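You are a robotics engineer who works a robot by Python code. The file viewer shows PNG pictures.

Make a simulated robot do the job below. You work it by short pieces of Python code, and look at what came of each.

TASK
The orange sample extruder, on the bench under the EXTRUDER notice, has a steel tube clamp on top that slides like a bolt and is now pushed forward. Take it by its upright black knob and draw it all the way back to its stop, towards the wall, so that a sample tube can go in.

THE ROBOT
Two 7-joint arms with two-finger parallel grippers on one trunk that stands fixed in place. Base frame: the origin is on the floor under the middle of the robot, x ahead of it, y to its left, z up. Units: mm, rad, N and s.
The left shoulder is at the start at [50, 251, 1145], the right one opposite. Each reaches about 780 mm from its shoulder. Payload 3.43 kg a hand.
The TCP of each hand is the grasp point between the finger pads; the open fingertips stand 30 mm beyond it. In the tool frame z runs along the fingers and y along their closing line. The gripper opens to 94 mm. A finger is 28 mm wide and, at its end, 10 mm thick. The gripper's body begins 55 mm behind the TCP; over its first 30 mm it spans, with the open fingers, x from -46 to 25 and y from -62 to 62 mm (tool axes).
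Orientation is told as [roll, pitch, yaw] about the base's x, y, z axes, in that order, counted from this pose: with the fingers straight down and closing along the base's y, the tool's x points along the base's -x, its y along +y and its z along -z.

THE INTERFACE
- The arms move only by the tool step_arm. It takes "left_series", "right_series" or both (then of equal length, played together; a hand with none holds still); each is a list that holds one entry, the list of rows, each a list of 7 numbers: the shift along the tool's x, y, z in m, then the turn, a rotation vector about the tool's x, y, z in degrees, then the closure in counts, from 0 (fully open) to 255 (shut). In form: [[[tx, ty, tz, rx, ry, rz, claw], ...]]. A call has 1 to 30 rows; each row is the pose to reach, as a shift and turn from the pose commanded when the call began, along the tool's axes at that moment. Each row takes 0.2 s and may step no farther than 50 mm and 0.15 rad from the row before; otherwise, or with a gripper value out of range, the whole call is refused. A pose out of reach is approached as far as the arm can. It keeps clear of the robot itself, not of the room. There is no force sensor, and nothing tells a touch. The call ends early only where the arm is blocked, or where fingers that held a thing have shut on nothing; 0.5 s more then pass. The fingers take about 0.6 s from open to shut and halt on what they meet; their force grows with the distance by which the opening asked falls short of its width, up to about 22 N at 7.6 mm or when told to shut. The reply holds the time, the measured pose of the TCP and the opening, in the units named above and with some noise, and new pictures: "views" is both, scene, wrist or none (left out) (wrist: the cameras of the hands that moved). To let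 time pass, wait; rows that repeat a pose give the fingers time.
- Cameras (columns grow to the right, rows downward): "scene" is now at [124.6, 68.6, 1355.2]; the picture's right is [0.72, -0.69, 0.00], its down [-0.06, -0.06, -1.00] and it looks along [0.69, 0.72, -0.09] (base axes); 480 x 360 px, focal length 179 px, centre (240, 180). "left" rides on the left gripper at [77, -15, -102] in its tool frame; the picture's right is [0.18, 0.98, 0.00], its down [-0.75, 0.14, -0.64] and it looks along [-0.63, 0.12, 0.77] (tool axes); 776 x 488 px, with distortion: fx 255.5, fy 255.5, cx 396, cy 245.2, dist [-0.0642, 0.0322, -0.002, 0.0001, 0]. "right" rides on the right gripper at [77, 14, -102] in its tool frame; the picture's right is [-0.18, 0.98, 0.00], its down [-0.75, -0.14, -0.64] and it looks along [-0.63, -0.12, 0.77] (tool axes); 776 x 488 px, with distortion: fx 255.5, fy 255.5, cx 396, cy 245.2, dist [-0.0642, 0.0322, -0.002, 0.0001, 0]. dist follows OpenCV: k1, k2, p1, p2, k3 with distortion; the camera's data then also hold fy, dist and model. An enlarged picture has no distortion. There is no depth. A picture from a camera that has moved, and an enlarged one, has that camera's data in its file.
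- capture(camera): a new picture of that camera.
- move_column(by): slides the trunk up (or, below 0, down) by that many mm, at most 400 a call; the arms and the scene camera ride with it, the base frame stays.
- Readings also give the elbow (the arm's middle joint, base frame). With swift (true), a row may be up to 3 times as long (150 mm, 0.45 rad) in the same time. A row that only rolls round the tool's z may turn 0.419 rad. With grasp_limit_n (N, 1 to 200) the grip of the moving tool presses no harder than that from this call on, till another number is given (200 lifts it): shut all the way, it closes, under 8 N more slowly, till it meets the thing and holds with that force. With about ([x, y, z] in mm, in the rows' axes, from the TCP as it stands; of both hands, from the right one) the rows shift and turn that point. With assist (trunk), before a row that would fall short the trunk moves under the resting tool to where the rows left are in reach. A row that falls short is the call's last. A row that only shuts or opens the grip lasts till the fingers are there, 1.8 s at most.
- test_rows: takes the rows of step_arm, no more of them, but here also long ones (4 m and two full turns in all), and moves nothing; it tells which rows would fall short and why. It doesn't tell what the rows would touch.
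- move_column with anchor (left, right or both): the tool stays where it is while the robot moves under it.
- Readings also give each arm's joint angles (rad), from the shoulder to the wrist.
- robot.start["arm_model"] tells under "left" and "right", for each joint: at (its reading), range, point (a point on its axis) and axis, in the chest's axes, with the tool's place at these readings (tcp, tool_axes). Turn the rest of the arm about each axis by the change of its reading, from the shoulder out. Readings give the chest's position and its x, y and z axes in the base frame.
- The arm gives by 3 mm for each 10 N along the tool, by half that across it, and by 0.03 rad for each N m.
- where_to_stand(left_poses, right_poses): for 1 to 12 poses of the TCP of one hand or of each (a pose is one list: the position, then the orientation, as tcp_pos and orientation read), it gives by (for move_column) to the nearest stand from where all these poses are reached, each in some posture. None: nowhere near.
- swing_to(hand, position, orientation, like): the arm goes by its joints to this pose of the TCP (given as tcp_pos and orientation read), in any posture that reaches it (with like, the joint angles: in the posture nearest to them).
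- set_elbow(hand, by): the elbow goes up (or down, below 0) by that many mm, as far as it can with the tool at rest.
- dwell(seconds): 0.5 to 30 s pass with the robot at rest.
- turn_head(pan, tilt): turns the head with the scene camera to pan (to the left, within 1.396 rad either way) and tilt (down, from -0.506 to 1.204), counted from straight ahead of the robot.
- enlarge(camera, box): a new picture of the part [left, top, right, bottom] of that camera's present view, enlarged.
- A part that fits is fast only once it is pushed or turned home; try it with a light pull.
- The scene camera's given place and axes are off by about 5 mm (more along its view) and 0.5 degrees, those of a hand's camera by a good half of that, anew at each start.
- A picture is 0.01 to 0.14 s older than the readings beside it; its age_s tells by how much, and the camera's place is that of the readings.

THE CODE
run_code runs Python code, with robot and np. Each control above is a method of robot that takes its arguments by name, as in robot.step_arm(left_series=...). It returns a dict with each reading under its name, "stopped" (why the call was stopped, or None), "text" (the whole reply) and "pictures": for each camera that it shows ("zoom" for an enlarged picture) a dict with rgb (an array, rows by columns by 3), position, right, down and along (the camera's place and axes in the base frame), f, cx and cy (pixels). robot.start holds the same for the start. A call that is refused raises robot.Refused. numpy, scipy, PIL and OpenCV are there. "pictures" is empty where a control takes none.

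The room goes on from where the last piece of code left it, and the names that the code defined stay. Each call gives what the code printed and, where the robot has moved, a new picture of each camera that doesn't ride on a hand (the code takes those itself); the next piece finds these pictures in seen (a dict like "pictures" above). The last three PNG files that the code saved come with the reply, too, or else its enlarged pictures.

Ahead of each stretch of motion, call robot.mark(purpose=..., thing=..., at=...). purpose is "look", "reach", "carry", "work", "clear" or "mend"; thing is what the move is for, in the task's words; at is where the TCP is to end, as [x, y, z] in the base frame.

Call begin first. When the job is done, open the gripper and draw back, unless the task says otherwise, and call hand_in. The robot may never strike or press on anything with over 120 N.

Request:
begin()

```text
The code runs in /workdir/runs/start0.
time_s: 0.0
left_tcp_pos: [193.4, 281.3, 1274.2]
left_orientation: [-0.002, -0.001, 0.002]
left_opening: 93.9
left_joint angles: [0.279, 2.281, 0.681, 1.993, -0.435, 1.934, -2.316]
left_elbow: [10.6, 470.4, 1345.5]
right_tcp_pos: [278.1, 30.1, 1362.9]
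right_orientation: [0.002, 0.0, 0.0]
right_opening: 93.7
right_joint angles: [2.724, -0.108, -1.761, 0.904, -0.431, 2.011, -1.967]
right_elbow: [172.5, -198.3, 1411.9]
trunk travel left (down, up): [-361.0, 71.0]
chest position: [-0.5, 0.5, 1145.0]
chest axes: [[1.0, 0.0002, 0.0], [-0.0002, 1.0, 0.0], [0.0, 0.0, 1.0]]
head pan, tilt: [0.803, 0.087]
at 0 s; pictures: scene
```

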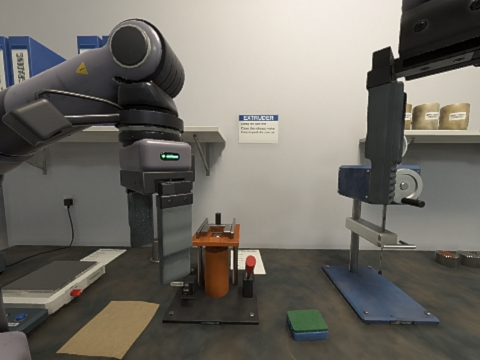

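```python
from PIL import Image
import json
print(robot.start['text'])
print({k:v for k,v in robot.start.items() if k not in('pictures','text')})
def info(p): return {k:(np.round(v,4).tolist() if not isinstance(v,str) else v) for k,v in p.items() if k!='rgb'}
s0=robot.start['pictures']['scene']; print(info(s0))
z=robot.enlarge(camera='scene',box=[160,200,290,335])['pictures']['zoom']; print(info(z))
Image.fromarray(z['rgb']).save('z0.png')
l=robot.capture(camera='left')['pictures']['left']; r=robot.capture(camera='right')['pictures']['right']
print(info(l),info(r))
Image.fromarray(l['rgb']).save('l0.png');Image.fromarray(r['rgb']).save('r0.png')
```

```text
time_s: 0.0
left_tcp_pos: [193.4, 281.3, 1274.2]
left_orientation: [-0.002, -0.001, 0.002]
left_opening: 93.9
left_joint angles: [0.279, 2.281, 0.681, 1.993, -0.435, 1.934, -2.316]
left_elbow: [10.6, 470.4, 1345.5]
right_tcp_pos: [278.1, 30.1, 1362.9]
right_orientation: [0.002, 0.0, 0.0]
right_opening: 93.7
right_joint angles: [2.724, -0.108, -1.761, 0.904, -0.431, 2.011, -1.967]
right_elbow: [172.5, -198.3, 1411.9]
trunk travel left (down, up): [-361.0, 71.0]
chest position: [-0.5, 0.5, 1145.0]
chest axes: [[1.0, 0.0002, 0.0], [-0.0002, 1.0, 0.0], [0.0, 0.0, 1.0]]
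head pan, tilt: [0.803, 0.087]
{'stopped': None, 'time_s': 0.0, 'left_tcp_pos': [193.4, 281.3, 1274.2], 'left_orientation': [-0.002, -0.001, 0.002], 'left_opening': 93.9, 'left_joint angles': [0.279, 2.281, 0.681, 1.993, -0.435, 1.934, -2.316], 'left_elbow': [10.6, 470.4, 1345.5], 'right_tcp_pos': [278.1, 30.1, 1362.9], 'right_orientation': [0.002, 0.0, 0.0], 'right_opening': 93.7, 'right_joint angles': [2.724, -0.108, -1.761, 0.904, -0.431, 2.011, -1.967], 'right_elbow': [172.5, -198.3, 1411.9], 'trunk travel left (down, up)': [-361.0, 71.0], 'chest position': [-0.5, 0.5, 1145.0], 'chest axes': [[1.0, 0.0002, 0.0], [-0.0002, 1.0, 0.0], [0.0, 0.0, 1.0]], 'head pan, tilt': [0.803, 0.087], 'arm_model': {'left': {'at': [0.27908, 2.28062, 0.68085, 1.99352, -0.43459, 1.93348, -2.31623], 'range': [[-1.15192, 2.96706], [-0.40143, 2.56563], [-2.56563, 2.56563], [0.03491, 2.51327], [-2.86234, 2.86234], [-2.00713, 2.00713], [-3.00197, 3.00197]], 'point': [[50.0, 186.7, 0.0], [50.0, 251.1, 0.0], [34.0, 318.9, 55.9], [8.9, 468.7, 199.9], [69.2, 416.0, 249.7], [193.5, 281.8, 319.6], [193.6, 281.7, 264.6]], 'axis': [[0.0, -1.0, 0.0], [0.9613, 0.0, 0.2755], [0.1796, -0.7585, -0.6265], [0.7675, 0.5064, -0.3931], [-0.6349, 0.6853, -0.3568], [0.7335, 0.6797, 0.0003], [-0.0016, 0.0013, 1.0]], 'slides': [False, False, False, False, False, False, False], 'tcp': [193.8, 281.5, 129.6], 'tool_axes': [[-1.0, -0.002, -0.0016], [-0.002, 1.0, -0.0013], [0.0016, -0.0013, -1.0]]}, 'right': {'at': [2.72533, -0.10734, -1.76051, 0.90373, -0.43127, 2.00992, -1.96716], 'range': [[-1.15192, 2.96706], [-0.40143, 2.56563], [-2.56563, 2.56563], [0.03491, 2.51327], [-2.86234, 2.86234], [-2.00713, 2.00713], [-3.00197, 3.00197]], 'point': [[50.0, -186.7, 0.0], [50.0, -251.1, 0.0], [85.9, -241.6, 81.2], [172.3, -199.7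, 267.2], [209.3, -133.3, 322.9], [278.0, 29.9, 406.6], [278.0, 30.0, 351.6]], 'axis': [[0.0, -1.0, 0.0], [0.9146, 0.0, -0.4044], [0.4021, 0.1071, 0.9093], [-0.9063, 0.1875, 0.3786], [0.3509, 0.8334, 0.4271], [-0.9218, 0.3877, 0.0007], [0.0001, 0.0023, -1.0]], 'slides': [False, False, False, False, False, False, False], 'tcp': [278.0, 30.3, 216.6], 'tool_axes': [[-1.0, 0.0017, -0.0001], [0.0017, 1.0, 0.0023], [0.0001, 0.0023, -1.0]]}}}
{'position': [124.6, 68.6, 1355.2], 'right': [0.7195, -0.6945, 0.0], 'down': [-0.06, -0.0622, -0.9963], 'along': [0.6919, 0.7168, -0.0864], 'f': 179.2, 'cx': 240.0, 'cy': 180.0, 'age_s': 0.032}
{'position': [124.6, 68.6, 1355.2], 'right': [0.7195, -0.6945, 0.0], 'down': [-0.06, -0.0622, -0.9963], 'along': [0.6919, 0.7168, -0.0864], 'f': 477.8, 'cx': 280.0, 'cy': -53.3, 'age_s': 0.032}
{'position': [117.5, 267.3, 1377.6], 'right': [-0.1854, 0.9826, -0.0021], 'down': [0.7524, 0.1434, 0.6429], 'along': [0.632, 0.1176, -0.7659], 'f': 255.5, 'cx': 396.0, 'cy': 245.2, 'fy': 255.5, 'dist': [-0.0642, 0.0322, -0.002, 0.0001, 0.0], 'model': 'radial', 'age_s': 0.043} {'position': [201.2, 45.2, 1463.2], 'right': [0.1848, 0.9828, 0.0027], 'down': [0.7523, -0.1433, 0.643], 'along': [0.6324, -0.1167, -0.7659], 'f': 255.5, 'cx': 396.0, 'cy': 245.2, 'fy': 255.5, 'dist': [-0.0642, 0.0322, -0.002, 0.0001, 0.0], 'model': 'radial', 'age_s': 0.021}
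at 0 s; pictures: z0.png, l0.png, r0.png
```

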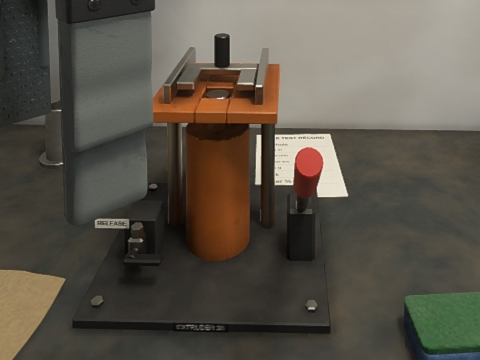

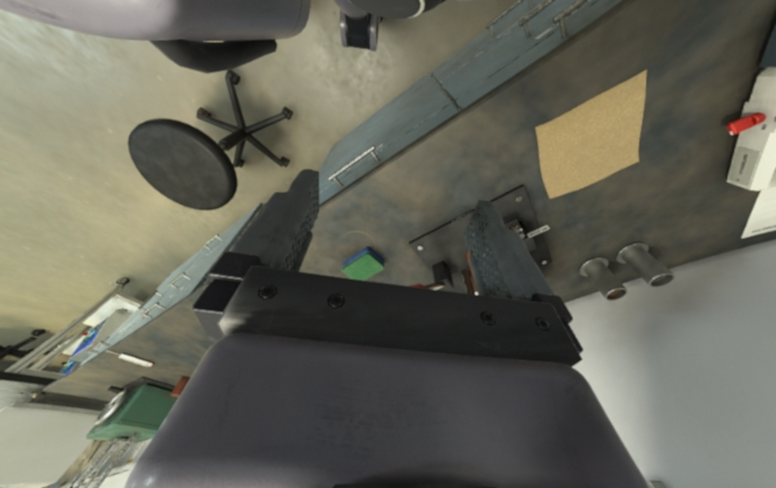

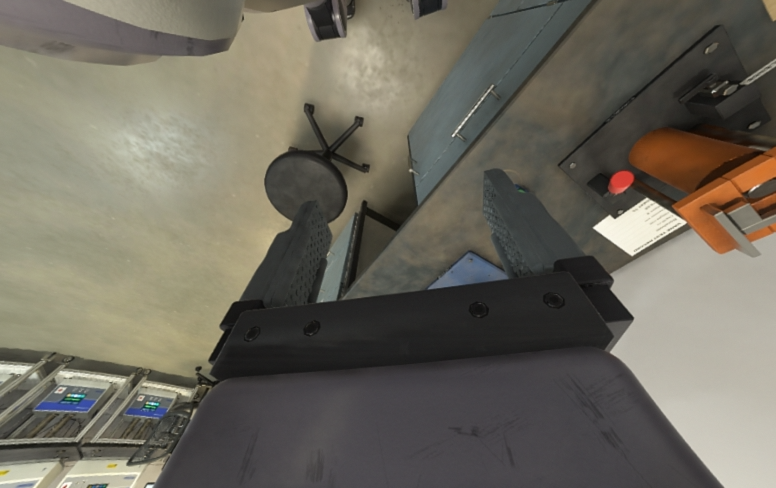

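```python
def zoom(cam,box,name=None,sc=2):
    z=robot.enlarge(camera=cam,box=box)['pictures']['zoom']
    if name:
        im=Image.fromarray(z['rgb']); im.resize((im.width*sc,im.height*sc),Image.LANCZOS).save(name)
    return z
zs=zoom('scene',[186,205,250,253],'a.png'); print(info(zs))
zn=zoom('scene',[230,108,286,150],'b.png',1)
zr=zoom('right',[540,10,776,290],'c.png'); print(info(zr), zr['rgb'].shape)
```

```text
{'position': [124.6, 68.6, 1355.2], 'right': [0.7195, -0.6945, 0.0], 'down': [-0.06, -0.0622, -0.9963], 'along': [0.6919, 0.7168, -0.0864], 'f': 1343.9, 'cx': 405.0, 'cy': -187.5, 'age_s': 0.032}
{'position': [201.2, 45.2, 1463.2], 'right': [0.1848, 0.9828, 0.0027], 'down': [0.7523, -0.1433, 0.643], 'along': [0.6324, -0.1167, -0.7659], 'f': 432.7, 'cx': 27.0, 'cy': 407.9, 'age_s': 0.021} (487, 776, 3)
at 0 s; pictures: a.png, b.png, c.png
```

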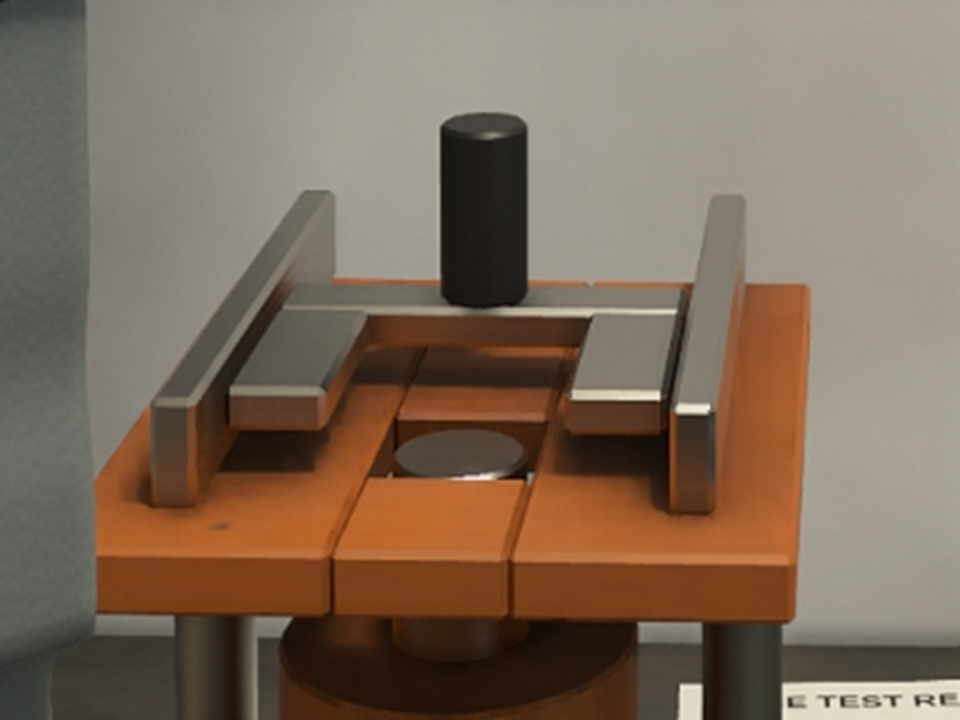

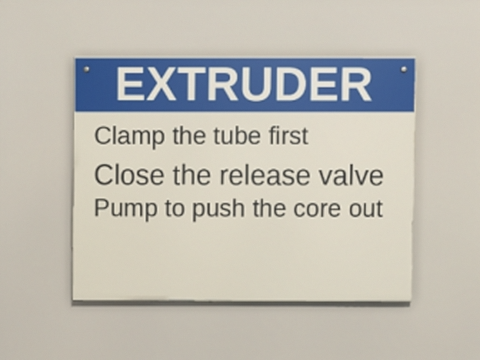

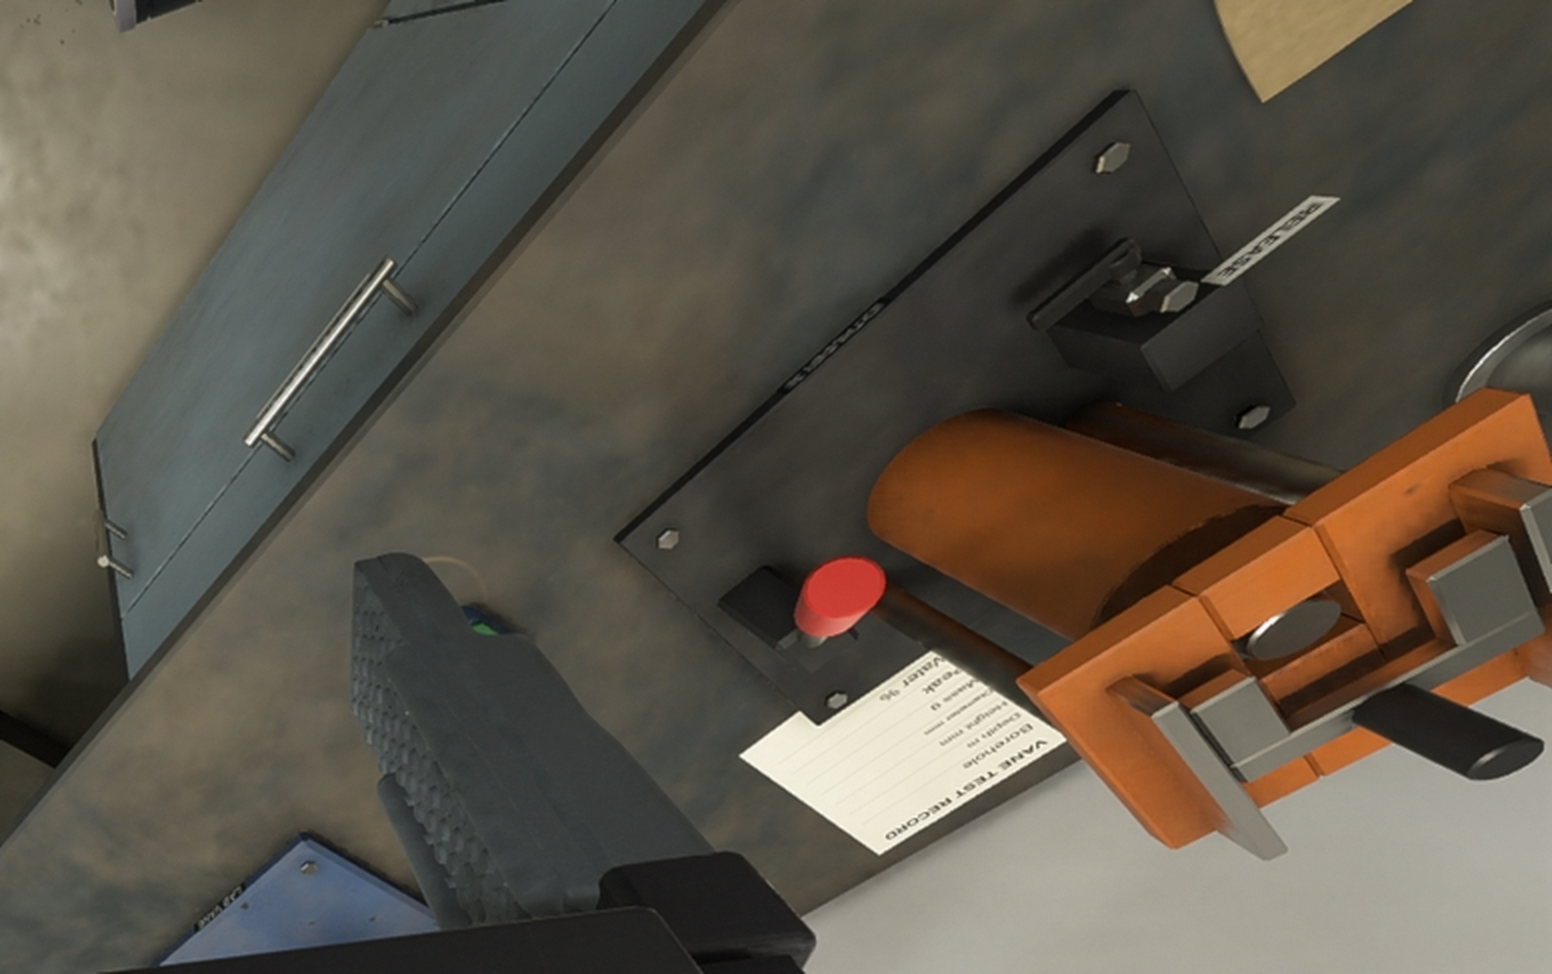

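```python
import cv2
def ray(p,u,v):
    if 'dist' in p and p.get('dist') is not None:
        K=np.array([[p['f'],0,p['cx']],[0,p.get('fy',p['f']),p['cy']],[0,0,1]])
        x,y=cv2.undistortPoints(np.array([[[u,v]]],float),K,np.array(p['dist'],float))[0,0]
    else: x,y=(u-p['cx'])/p['f'],(v-p['cy'])/p['f']
    d=x*np.array(p['right'])+y*np.array(p['down'])+np.array(p['along'])
    return np.array(p['position'],float),d/np.linalg.norm(d)
def tri(*rs):
    A=sum(np.eye(3)-np.outer(d,d) for o,d in rs); b=sum((np.eye(3)-np.outer(d,d))@o for o,d in rs)
    X=np.linalg.solve(A,b); return X,[round(float(np.linalg.norm(np.cross(X-o,d))),1) for o,d in rs]
def proj(p,X):
    d=np.array(X,float)-p['position']; c=np.array([d@p['right'],d@p['down'],d@p['along']])
    if 'dist' in p:
        K=np.array([[p['f'],0,p['cx']],[0,p.get('fy',p['f']),p['cy']],[0,0,1]])
        return cv2.projectPoints(c[None],np.zeros(3),np.zeros(3),K,np.array(p['dist'],float))[0][0,0]
    return np.array([p['cx']+p['f']*c[0]/c[2],p['cy']+p['f']*c[1]/c[2]])
def onz(r,z): o,d=r; return o+d*(z-o[2])/d[2]
pts={'knobtop':((484,125),(1507,759)),'plateFR':((793,562),(1035,697)),'plateRR':((810,285),(1177,848)),'railRF':((693,408),(1163,712)),'railRR':((727,196),(1275,855)),'disc':((460,453),(1296,628)),'prongLin':((322,392),(1428,580)),'prongLout':((232,390),(1506,537))}
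P={}
for k,(a,b) in pts.items():
    X,e=tri(ray(zs,a[0]/2,a[1]/2),ray(zr,b[0]/2,b[1]/2)); P[k]=X; print(k,X.round(1),e)
for k,(a,b,c) in {'boltR':((311,304),(667,539),(420,248)),'boltL':((97,300),(1113,156),(519,199)),'boltRL':((153,186),(1253,417),(544,262))}.items():
    X,e=tri(ray(z,*a),ray(zr,b[0]/2,b[1]/2)); print(k,X.round(1),e)
    X,e=tri(ray(z,*a),ray(zr,b[0]/2,b[1]/2),ray(l,*c)); P[k]=X; print(k,X.round(1),e)
zl=zoom('left',[390,160,600,310],'c.png'); print(info(zl))
```

```text
knobtop [ 524.4  601.8 1172.4] [1.0, 1.0]
plateFR [ 516.   479.1 1100.4] [0.3, 0.3]
plateRR [ 637.8  602.3 1104.8] [1.7, 1.7]
railRF [ 511.8  507.6 1128.5] [0.1, 0.1]
railRR [ 624.3  620.9 1128.7] [0.6, 0.6]
disc [ 492.4  569.5 1105.8] [0.7, 0.7]
prongLin [ 460.3  577.8 1126.6] [0.1, 0.1]
prongLout [ 443.1  589.2 1128.7] [0.7, 0.7]
boltR [505.2 410.3 899.1] [1.1, 1.1]
boltR [492.3 396.  919.1] [3.4, 2.0, 1.6]
boltL [327.  576.  908.2] [1.1, 1.1]
boltL [323.2 561.1 922.6] [2.9, 1.0, 1.9]
boltRL [487.  737.9 904.5] [0.5, 0.5]
boltRL [475.5 711.8 923.6] [3.2, 1.7, 1.8]
{'position': [117.5, 267.3, 1377.6], 'right': [-0.1854, 0.9826, -0.0021], 'down': [0.7524, 0.1434, 0.6429], 'along': [0.632, 0.1176, -0.7659], 'f': 805.5, 'cx': 65.7, 'cy': 275.3, 'age_s': 0.043}
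at 0 s; pictures: c.png
```

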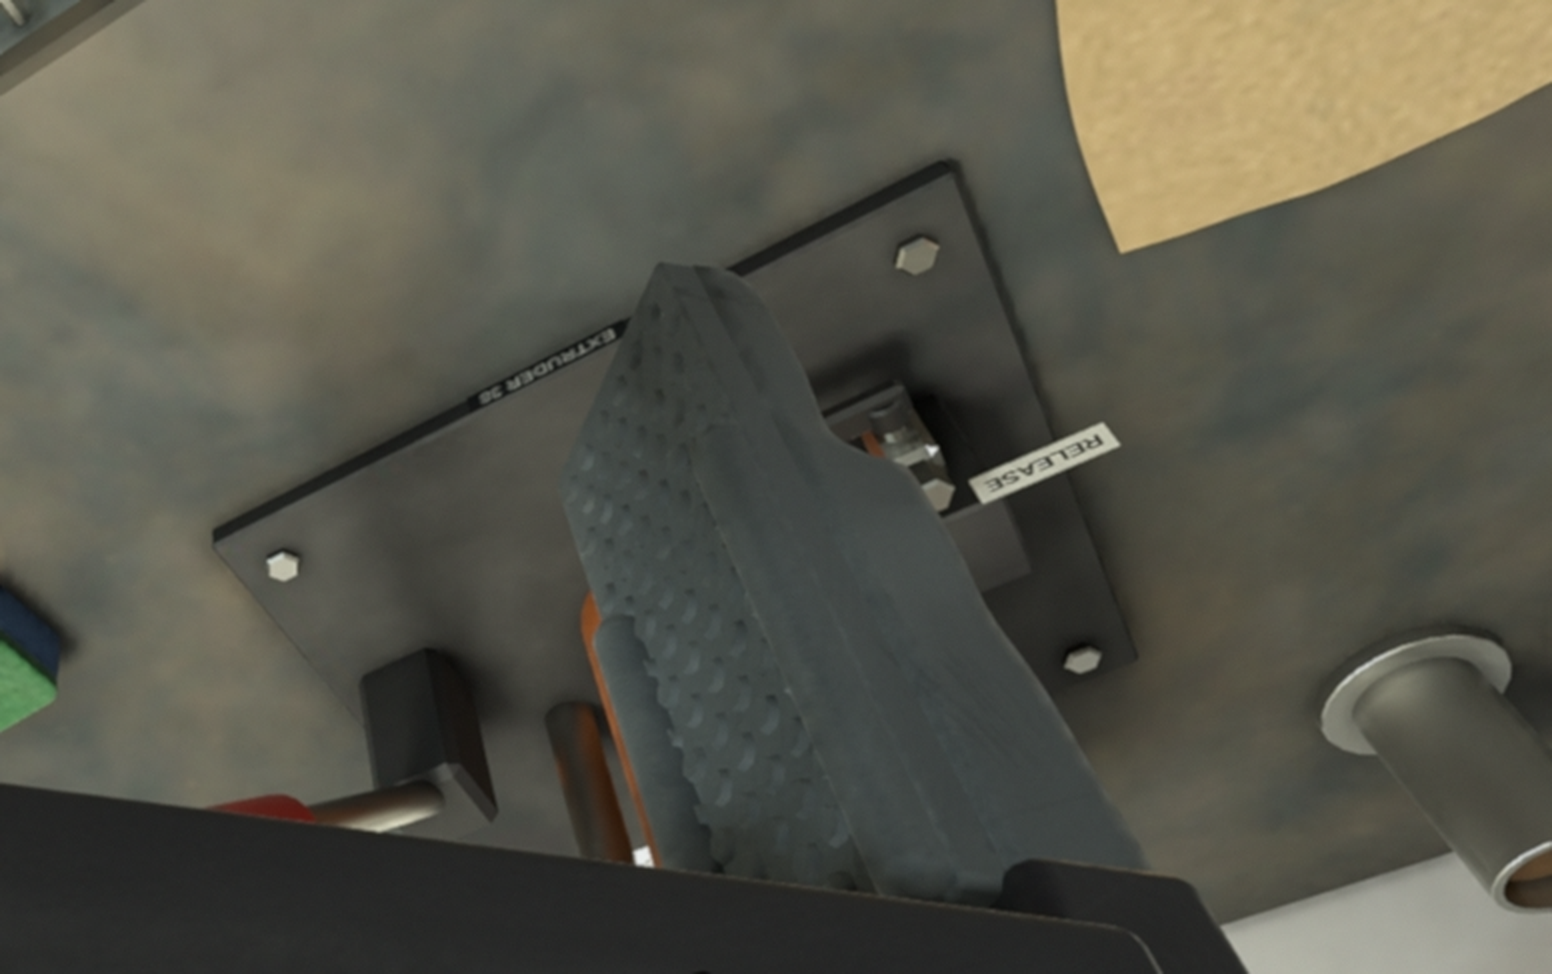

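```python
zs2=zoom('scene',[140,265,220,330],'a.png'); print(info(zs2))
zs3=zoom('scene',[205,245,315,330],'b.png'); print(info(zs3))
zr2=zoom('right',[670,140,776,270],'c.png'); print(info(zr2))
```

```text
{'position': [124.6, 68.6, 1355.2], 'right': [0.7195, -0.6945, 0.0], 'down': [-0.06, -0.0622, -0.9963], 'along': [0.6919, 0.7168, -0.0864], 'f': 992.4, 'cx': 572.3, 'cy': -470.8, 'age_s': 0.032}
{'position': [124.6, 68.6, 1355.2], 'right': [0.7195, -0.6945, 0.0], 'down': [-0.06, -0.0622, -0.9963], 'along': [0.6919, 0.7168, -0.0864], 'f': 758.9, 'cx': 155.3, 'cy': -275.3, 'age_s': 0.032}
{'position': [201.2, 45.2, 1463.2], 'right': [0.1848, 0.9828, 0.0027], 'down': [0.7523, -0.1433, 0.643], 'along': [0.6324, -0.1167, -0.7659], 'f': 933.4, 'cx': -811.2, 'cy': 391.5, 'age_s': 0.021}
at 0 s; pictures: a.png, b.png, c.png
```

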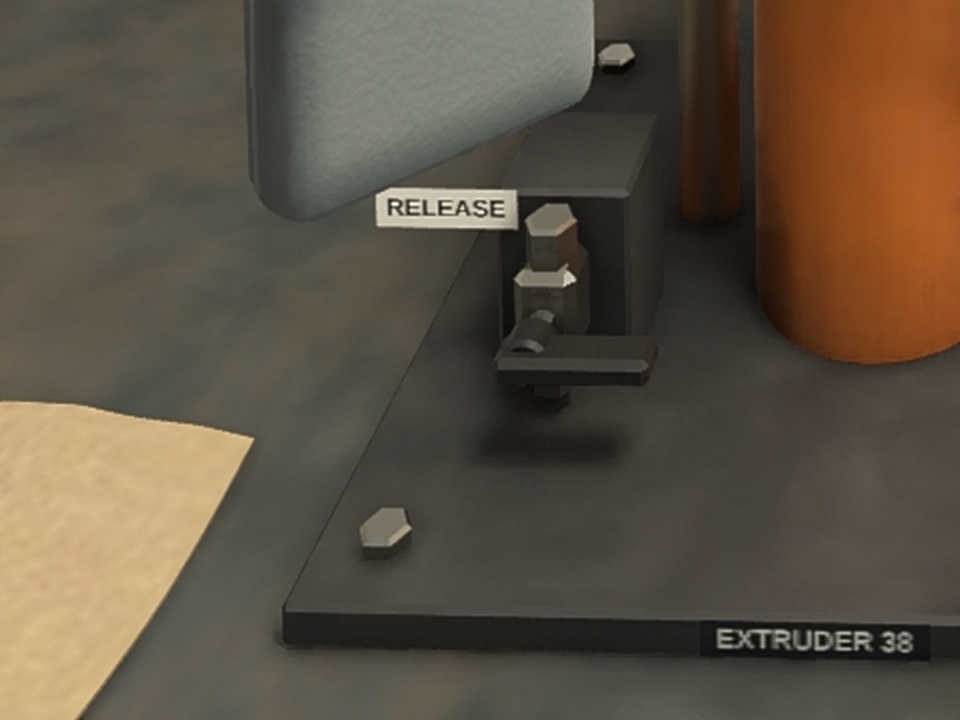

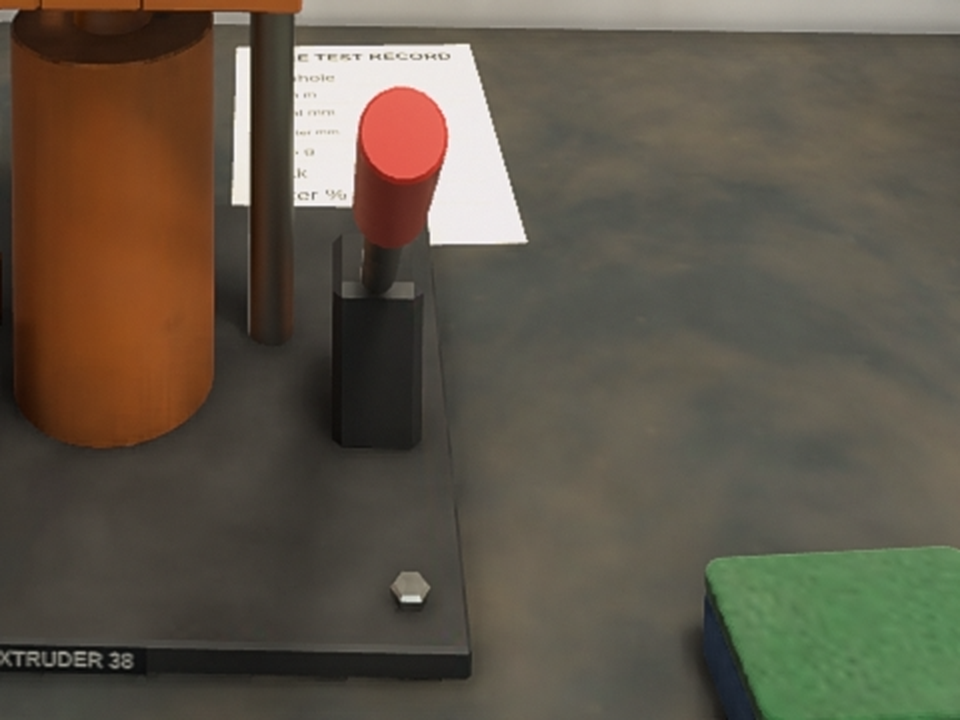

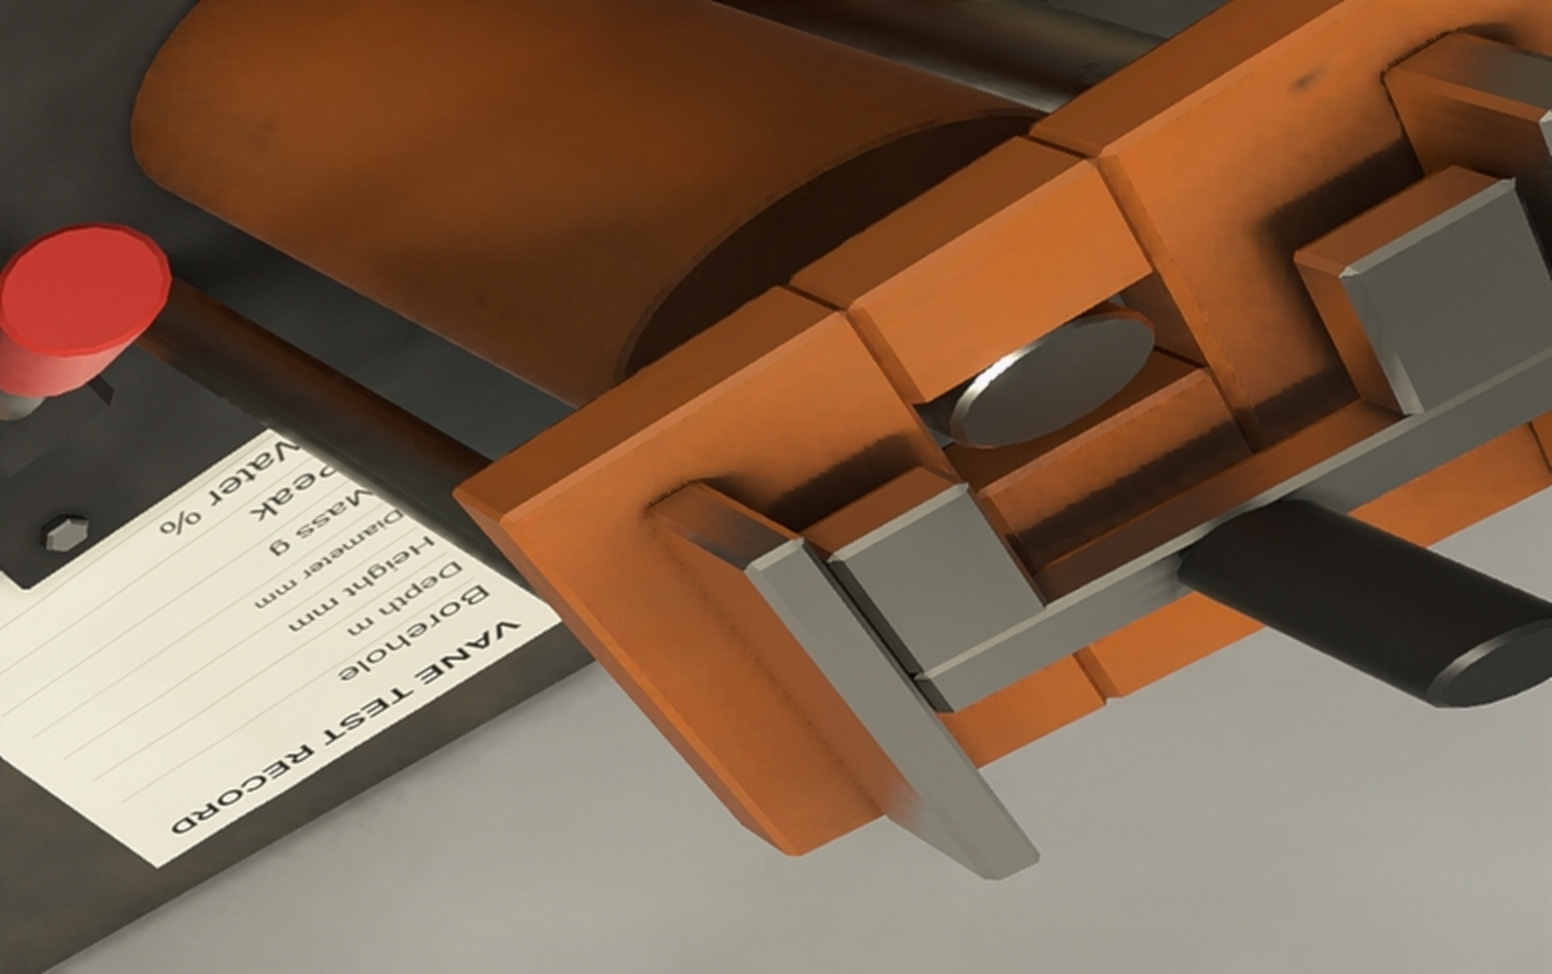

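```python
from scipy.optimize import least_squares
from scipy.spatial.transform import Rotation as Ro, Slerp
obs={ # name: list of (camera id, picture, u2x, v2x)
'knobtop':[('s',zs,484,125),('r',zr,1507,759)],
'plateFR':[('s',zs,793,562),('r',zr2,503,521)],
'plateRR':[('s',zs,808,286),('r',zr2,796,855)],
'railRF':[('s',zs,693,406),('r',zr2,780,558)],
'railRR':[('s',zs,727,196),('r',zr2,1018,870)],
'disc':[('s',zs,460,453),('r',zr2,1057,381)],
'prongLin':[('s',zs,322,392),('r',zr2,1349,273)],
'prongLout':[('s',zs,232,390),('r',zr2,1510,183)],
'prongRin':[('s',zs,571,394),('r',zr2,962,487)],
'prongRout':[('s',zs,662,395),('r',zr2,836,558)],
'boltR':[('s',zs3,410,585),('r',zr,667,539),('l',zl,283,566)],
'boltL':[('s',zs2,385,526),('r',zr,1113,156),('l',zl,917,255)],
'boltRL':[('s',zs2,617,54),('r',zr,1253,417),('l',zl,1082,660)],
'paper':[('s',zs2,254,438),('r',zr,1263,101),('l',zl,1121,253)],
'labTL':[('s',zs2,375,188),('r',zr,1339,198),('l',zl,1121,443)],
'labBL':[('s',zs2,377,226),('r',zr,1312,196),('l',zl,1105,422)],
'labTR':[('s',zs2,517,190),('r',zr,1225,285),('l',zl,981,503)],
'baseFR':[('s',zs3,470,652),('r',zr,619,542),('l',zl,214,543)],
'baseFL':[('s',zs2,284,607),('r',zr,1132,91),('l',zl,955,169)],
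'recFR':[('s',zs3,527,242),('r',zr,739,755)],
'recRR':[('s',zs3,470,44),('r',zr,879,855)],
'red':[('s',zs3,403,133),('r',zr2,86,290)],
}
def adj(p,c):
    B=np.array([p['right'],p['down'],p['along']],float).T
    q=dict(p); Bn=B@Ro.from_rotvec(c[3:]).as_matrix()
    q['position']=np.array(p['position'])+B@c[:3]; q['right'],q['down'],q['along']=Bn.T; return q
same=[('boltR','boltL'),('boltL','boltRL'),('baseFR','baseFL'),('plateFR','plateRR'),('railRF','railRR'),('prongLout','prongRout'),('recFR','recRR')]
def BA(obs,same):
    names=list(obs); cams=['s','r','l']
    X0=np.array([tri(*[ray(p,u/2,v/2) for c,p,u,v in obs[n]])[0] for n in names])
    sg={'s':np.r_[4,4,7,[.007]*3],'r':np.r_[2.5,2.5,4,[.005]*3],'l':np.r_[2.5,2.5,4,[.005]*3]}
    def f(x):
        C=dict(zip(cams,x[:18].reshape(3,6))); X=dict(zip(names,x[18:].reshape(-1,3))); res=[]
        for n in names:
            for c,p,u,v in obs[n]: res+=list((proj(adj(p,C[c]),X[n])-[u/2,v/2])/p['f']/0.0015)
        for c in cams: res+=list(C[c]/sg[c])
        for a,b in same: res.append((X[a][2]-X[b][2])/0.5)
        return np.array(res)
    s=least_squares(f,np.r_[np.zeros(18),X0.ravel()],x_scale='jac')
    print('cost',s.cost)
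    return dict(zip(cams,s.x[:18].reshape(3,6))),dict(zip(names,s.x[18:].reshape(-1,3)))
C,P=BA(obs,same)
for c in C: print(c,C[c].round(4))
for n in P: print(n,P[n].round(1))
def hd(a,b): d=P[b]-P[a]; return round(np.degrees(np.arctan2(d[1],d[0])),2), round(np.linalg.norm(d),1)
print(hd('railRF','railRR'),hd('plateFR','plateRR'),hd('boltL','boltRL'),hd('boltR','boltL'),hd('baseFR','baseFL'))
R0=np.diag([-1.,1,-1])
def Rof(o): return Ro.from_euler('xyz',o).as_matrix()@R0
def oof(R): return Ro.from_matrix(R@R0.T).as_euler('xyz')
def row(p0,Ra,p,R,g): return [*(Ra.T@(np.array(p)-p0)/1000),*np.degrees(Ro.from_matrix(Ra.T@R).as_rotvec()),g]
p0=np.array(robot.start['left_tcp_pos']); Ra=Rof(robot.start['left_orientation'])
u=np.array([1,1,0])/2**.5
for tilt in (30,40,50):
    R=Rof([0,-np.radians(tilt),np.radians(45)]); g=P['knobtop']-[0,0,8]-8*u
    rows=[row(p0,Ra,g-R[:,2]*90,R,60),row(p0,Ra,g,R,60),row(p0,Ra,g+80*u,R,60)]
    print(tilt,R[:,2].round(2),robot.test_rows(left_series=[[list(map(float,r)) for r in rows]])['text'])
```

```text
cost 6.951711489955756
s [ 0.5391  0.3315 -1.3503  0.0045  0.0015 -0.0054]
r [ 1.9990e-01 -2.2710e-01  2.2155e+00  5.1000e-03 -1.4000e-03  3.1000e-03]
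l [ 2.2640e-01  2.8500e-01 -2.4716e+00 -6.0000e-04  5.0000e-04 -4.0000e-03]
knobtop [ 517.   587.1 1178.4]
plateFR [ 503.2  462.3 1112.3]
plateRR [ 627.8  587.6 1112.3]
railRF [ 502.6  493.6 1137.3]
railRR [ 612.8  603.6 1137.3]
disc [ 487.3  557.7 1112.4]
prongLin [ 455.1  565.6 1132.9]
prongLout [ 439.6  578.8 1133.9]
prongRin [ 493.5  524.2 1133.9]
prongRout [ 508.   509.9 1133.9]
boltR [493.2 395.4 919. ]
boltL [325.2 563.8 919. ]
boltRL [479.6 717.  919. ]
paper [318.  639.2 903.8]
labTL [350.  624.4 972.7]
labBL [350.2 625.1 960.8]
labTR [378.7 592.6 974.9]
baseFR [494.4 369.9 910.3]
baseFL [299.7 566.2 910.3]
recFR [700.6 506.1 903.4]
recRR [840.1 660.1 903.4]
red [ 405.5  322.2 1145.6]
(np.float64(44.96), np.float64(155.7)) (np.float64(45.13), np.float64(176.7)) (np.float64(44.78), np.float64(217.6)) (np.float64(134.94), np.float64(237.9)) (np.float64(134.76), np.float64(276.5))
30 [ 0.35  0.35 -0.87] every row is in reach
40 [ 0.45  0.45 -0.77] every row is in reach
50 [ 0.54  0.54 -0.64] every row is in reach
at 0 s; pictures: scene
```

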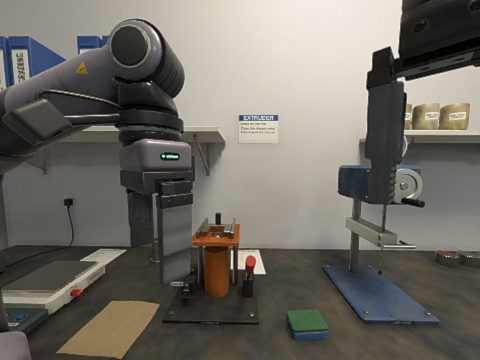

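```python
cmd={'p':p0.copy(),'R':Ra.copy(),'g':0}
def mkrows(poses): return [[float(x) for x in row(cmd['p'],cmd['R'],p,R,g)] for p,R,g in poses]
def play(poses,**kw):
    res=robot.step_arm(left_series=[mkrows(poses)],**kw)
    cmd['p'],cmd['R'],cmd['g']=np.array(poses[-1][0]),poses[-1][1],poses[-1][2]
    print(res['text']); return res
def line(p,R,g,n):
    sl=Slerp([0,1],Ro.from_matrix([cmd['R'],R])); out=[]
    for i in range(1,n+1):
        a=min(1,0.5-0.5*np.cos(np.pi*i/n))
        out.append((cmd['p']+(np.array(p)-cmd['p'])*a,sl(a).as_matrix(),round(cmd['g']+(g-cmd['g'])*a)))
    return out
Rg=Rof([0,-np.radians(38),np.radians(45)])
g=P['knobtop']-[0,0,7]-7*u
pre=g-Rg[:,2]*70
ps=line(pre,Rg,80,14)
t=robot.test_rows(left_series=[mkrows(ps+[(g,Rg,80),(g+40*u,Rg,80),(g+85*u,Rg,80)])])['text']; print(t,pre)
if 'every row' in t:
    robot.mark(purpose='reach',thing='black knob of the tube clamp',at=pre.round(1).tolist())
    res=play(ps,views='wrist')
    l1=res['pictures']['left']; Image.fromarray(l1['rgb']).save('a.png'); print(info(l1), proj(l1,P['knobtop']))
```

```text
every row is in reach [ 481.55008907  551.72382083 1226.54726049]
time_s: 3.2
left_tcp_pos: [484.2, 551.9, 1228.1]
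left_orientation: [-0.001, -0.663, 0.79]
left_opening: 66.1
left_joint angles: [-0.25, 2.26, 0.346, 1.398, -1.429, 1.272, -2.225]
left_elbow: [118.5, 473.3, 1327.3]
right_tcp_pos: [278.1, 30.1, 1362.9]
right_orientation: [0.002, 0.0, 0.0]
right_opening: 93.7
right_joint angles: [2.724, -0.108, -1.761, 0.902, -0.431, 2.011, -1.967]
right_elbow: [172.5, -198.3, 1411.9]
left joints allow a turn about the tool's z of: [0.698, -5.236]
trunk travel left (down, up): [-361.0, 71.0]
chest position: [-0.5, 0.5, 1144.9]
chest axes: [[1.0, 0.0, 0.0], [0.0, 1.0, 0.0], [0.0, 0.0, 1.0]]
head pan, tilt: [0.803, 0.087]
{'position': [406.9, 453.9, 1262.4], 'right': [-0.7988, 0.5904, -0.1156], 'down': [0.0386, 0.2419, 0.9695], 'along': [0.6003, 0.77, -0.2161], 'f': 255.5, 'cx': 396.0, 'cy': 245.2, 'fy': 255.5, 'dist': [-0.0642, 0.0322, -0.002, 0.0001, 0.0], 'model': 'radial', 'age_s': 0.046} [396.62125286 183.83568823]
at 3 s; pictures: scene, a.png
```

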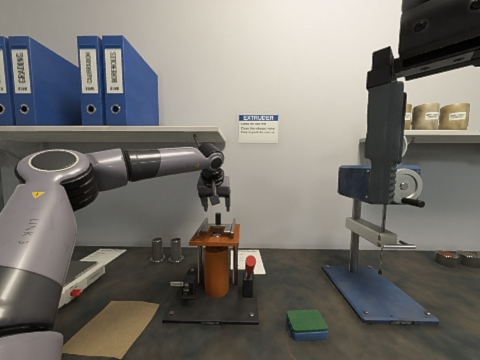

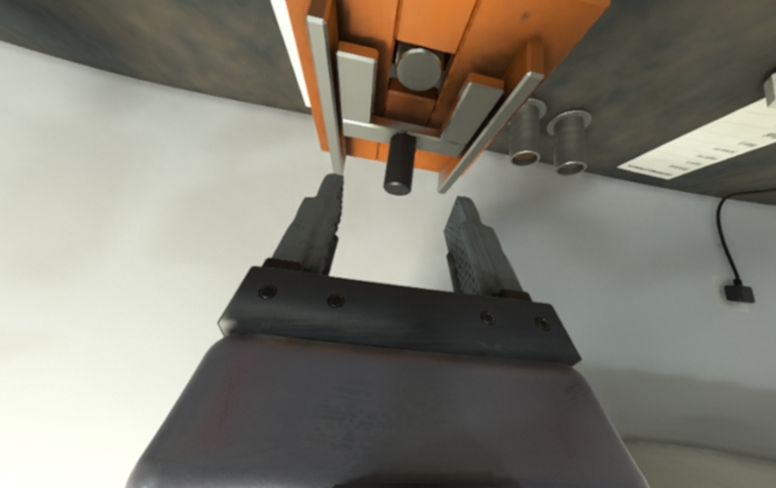

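```python
zl1=zoom('left',[280,0,570,215],'a.png'); print(info(zl1))
zs4=zoom('scene',[175,165,260,255],'b.png')
for n in ['knobtop','railRF','railRR','disc','prongLin','prongLout','prongRin','prongRout','plateRR']: print(n,(2*proj(adj(zl1,C['l']),P[n])).round())
```

```text
{'position': [406.9, 453.9, 1262.4], 'right': [-0.7988, 0.5904, -0.1156], 'down': [0.0386, 0.2419, 0.9695], 'along': [0.6003, 0.77, -0.2161], 'f': 562.2, 'cx': 322.2, 'cy': 553.8, 'age_s': 0.046}
knobtop [646. 838.]
railRF [277.  69.]
railRR [386. 782.]
disc [745. 297.]
prongLin [973. 359.]
prongLout [1126.  390.]
prongRin [540. 244.]
prongRout [370. 204.]
plateRR [311. 669.]
at 3 s; pictures: a.png, b.png
```

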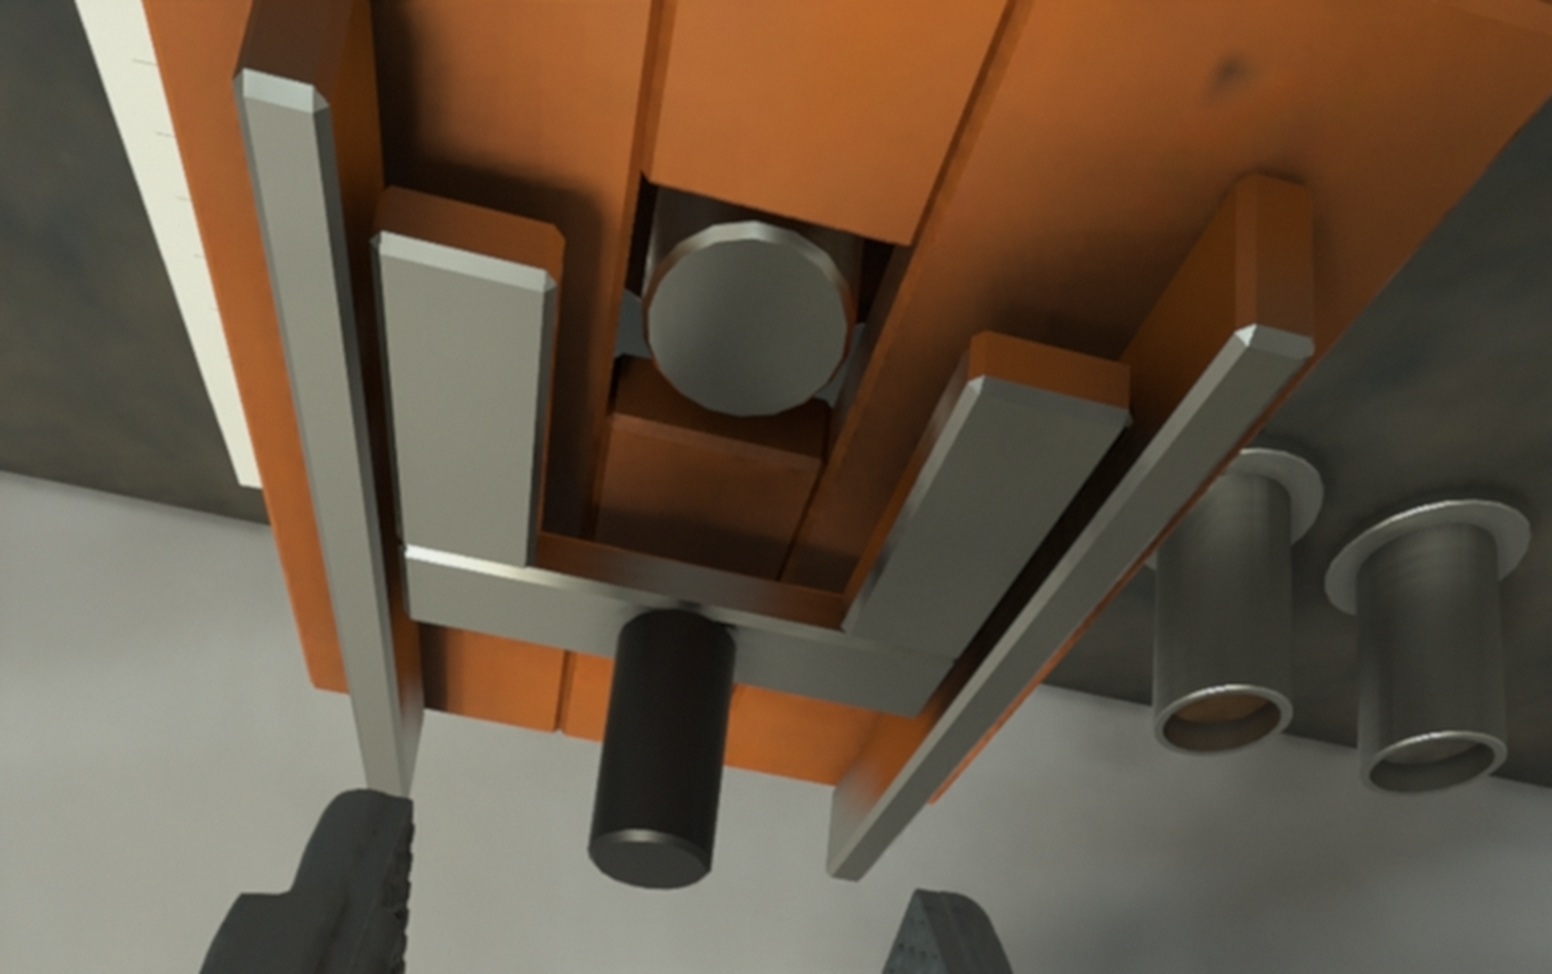

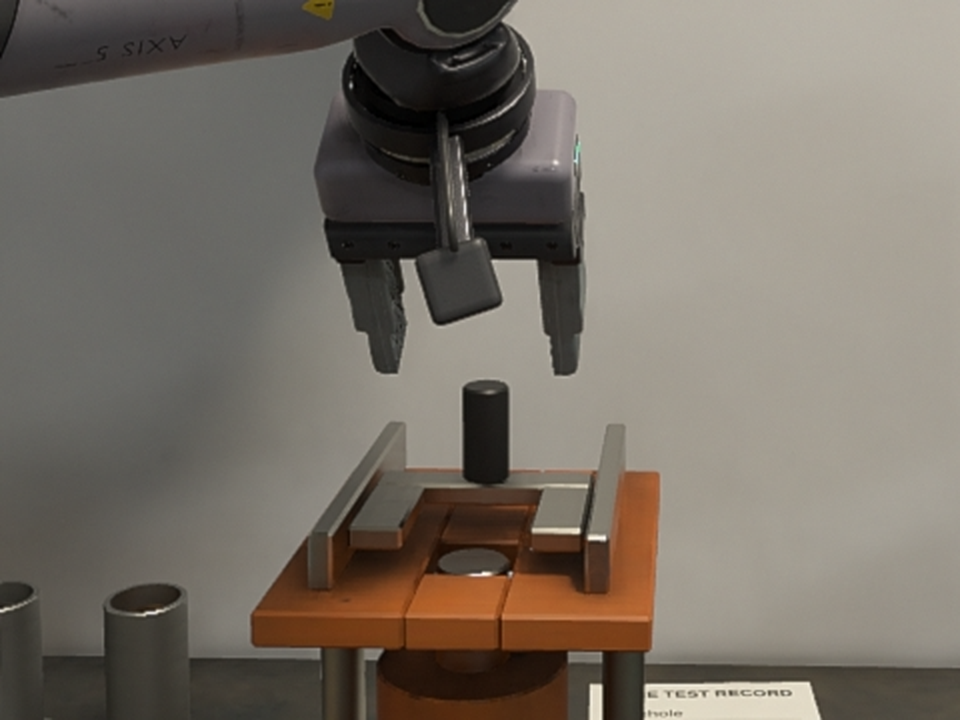

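```python
for n,uv in {'knobtop':(650,862),'railRF':(282,94),'disc':(750,324),'prongLin':(982,380),'prongLout':(1127,415),'prongRin':(548,280),'prongRout':(380,240),'plateRR':(315,686)}.items(): obs[n].append(('l',zl1,*uv))
obs['railLF']=[('s',zs,174,402),('l',zl1,1274,340)]
obs['railLR']=[('s',zs,318,191),('l',zl1,843,878)]
same+= [('railLF','railLR'),('railLF','railRF')]
C,P=BA(obs,same)
for c in C: print(c,C[c].round(4))
w=np.array([-1,1,0])/2**.5
for n in P: print(n,P[n].round(1),'s,t',round(P[n]@u,1),round(P[n]@w,1))
print(hd('railRF','railRR'),hd('railLF','railLR'),hd('plateFR','plateRR'))
```

```text
cost 10.660520827939994
s [-6.1310e-01 -1.0967e+00 -2.0689e+00  6.6000e-03  6.0000e-04 -4.7000e-03]
r [ 1.030e-02 -8.542e-01 -2.350e-02  3.900e-03  8.000e-04  4.200e-03]
l [ 5.5870e-01 -1.3860e-01 -4.5169e+00 -2.2000e-03  2.8000e-03 -2.3000e-03]
knobtop [ 516.3  589.4 1181.1] s,t 781.8 51.7
plateFR [ 501.4  463.2 1115.2] s,t 682.1 -27.0
plateRR [ 626.8  589.4 1115.2] s,t 859.9 -26.4
railRF [ 499.8  493.2 1140.8] s,t 702.2 -4.6
railRR [ 610.6  604.2 1140.8] s,t 859.0 -4.6
disc [ 485.7  559.  1115.1] s,t 738.7 51.9
prongLin [ 452.1  564.9 1136.8] s,t 719.1 79.7
prongLout [ 437.8  579.3 1136.8] s,t 719.2 100.0
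prongRin [ 492.3  525.9 1136.3] s,t 720.0 23.8
prongRout [ 506.5  511.3 1136.6] s,t 719.7 3.4
boltR [491.6 396.6 921.9] s,t 628.1 -67.2
boltL [323.8 564.8 922. ] s,t 628.3 170.5
boltRL [478.3 718.7 922. ] s,t 846.5 170.0
paper [316.6 640.4 906.8] s,t 676.7 229.0
labTL [348.4 625.2 975.8] s,t 688.5 195.7
labBL [348.7 626.  963.9] s,t 689.2 196.1
labTR [377.1 593.5 978. ] s,t 686.3 153.0
baseFR [493.  371.3 913. ] s,t 611.1 -86.1
baseFL [298.3 567.5 913. ] s,t 612.3 190.4
recFR [699.8 508.2 906. ] s,t 854.2 -135.4
recRR [839.9 663.1 906. ] s,t 1062.8 -125.1
red [ 403.6  322.8 1148.3] s,t 513.6 -57.2
railLF [ 420.1  572.5 1140.7] s,t 701.9 107.8
railLR [ 531.   684.6 1140.7] s,t 859.5 108.6
(np.float64(45.03), np.float64(156.8)) (np.float64(45.31), np.float64(157.7)) (np.float64(45.19), np.float64(177.8))
at 3 s; pictures: none, as the robot has not moved
```

```python
def meas(n=8):
    a=[robot.capture(camera='left') for _ in range(n)]
    return np.mean([x['left_tcp_pos'] for x in a],0),np.mean([x['left_orientation'] for x in a],0),np.mean([x['left_opening'] for x in a])
D=R0@Ra.T
print('cmd if start was level',p0+D@(pre-p0),oof(D@Rg))
try:
    m=meas(); print(m)
except Exception as e:
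    print('no readings',e); m=(np.array(res['left_tcp_pos']),np.array(res['left_orientation']))
cmd['p']=m[0].copy(); cmd['R']=D@Rg
g=P['knobtop']-[0,0,7]-7*u; print(g)
robot.mark(purpose='reach',thing='black knob of the tube clamp',at=g.round(1).tolist())
res=play(line(g,Rg,110,6)+[(g,Rg,255)],views='wrist')
zl2=zoom('left',[230,0,620,300],'a.png',1)
zs5=zoom('scene',[180,190,260,250],'b.png')
```

```text
cmd if start was level [ 482.04256297  551.24232324 1226.79838348] [ 0.00269526 -0.66392622  0.78173905]
no readings 'left_tcp_pos'
[ 511.34999678  584.43415125 1174.07700448]
time_s: 5.3
left_tcp_pos: [510.9, 582.2, 1172.8]
left_orientation: [0.0, -0.664, 0.786]
left_opening: 25.9
left_joint angles: [-0.405, 2.225, 0.332, 1.321, -1.456, 1.124, -2.246]
left_elbow: [143.4, 485.0, 1308.6]
right_tcp_pos: [278.7, 28.7, 1361.1]
right_orientation: [0.004, 0.0, 0.0]
right_opening: 93.7
right_joint angles: [2.724, -0.108, -1.761, 0.902, -0.431, 2.011, -1.967]
right_elbow: [172.5, -198.3, 1411.9]
left joints allow a turn about the tool's z of: [0.698, -5.411]
trunk travel left (down, up): [-361.0, 71.0]
chest position: [-0.0, 0.3, 1144.9]
chest axes: [[1.0, 0.0, -0.0006], [0.0, 1.0, 0.0003], [0.0006, -0.0003, 1.0]]
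head pan, tilt: [0.803, 0.087]
at 5 s; pictures: scene, a.png, b.png
```

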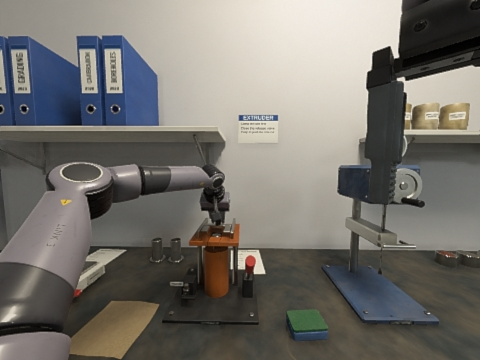

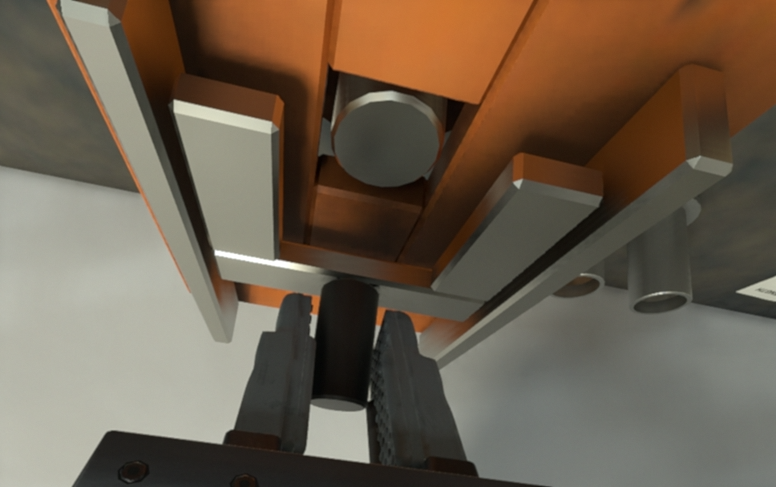

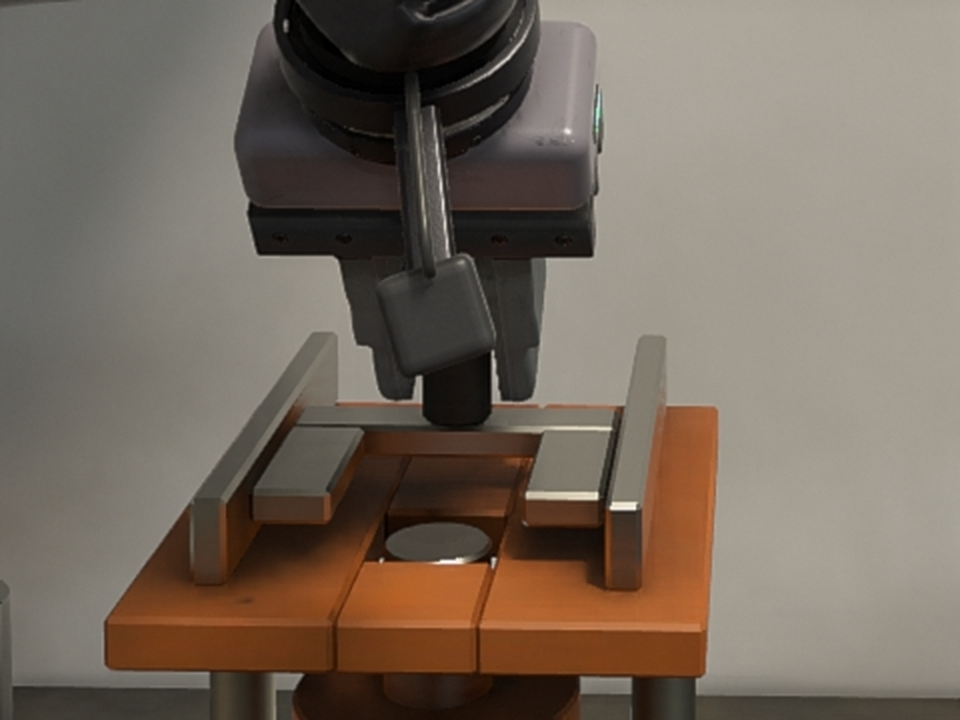

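```python
zl2=zoom('left',[230,0,620,300],'a.png',2)
zs5=zoom('scene',[190,200,245,242],'b.png')
print(robot.capture(camera='left')['text'])
print(robot.test_rows(left_series=[mkrows([(g+d*u,Rg,255) for d in (20,40,60,80,95)])])['text'])
```

```text
taken
every row is in reach
at 5 s; pictures: scene, a.png, b.png
```

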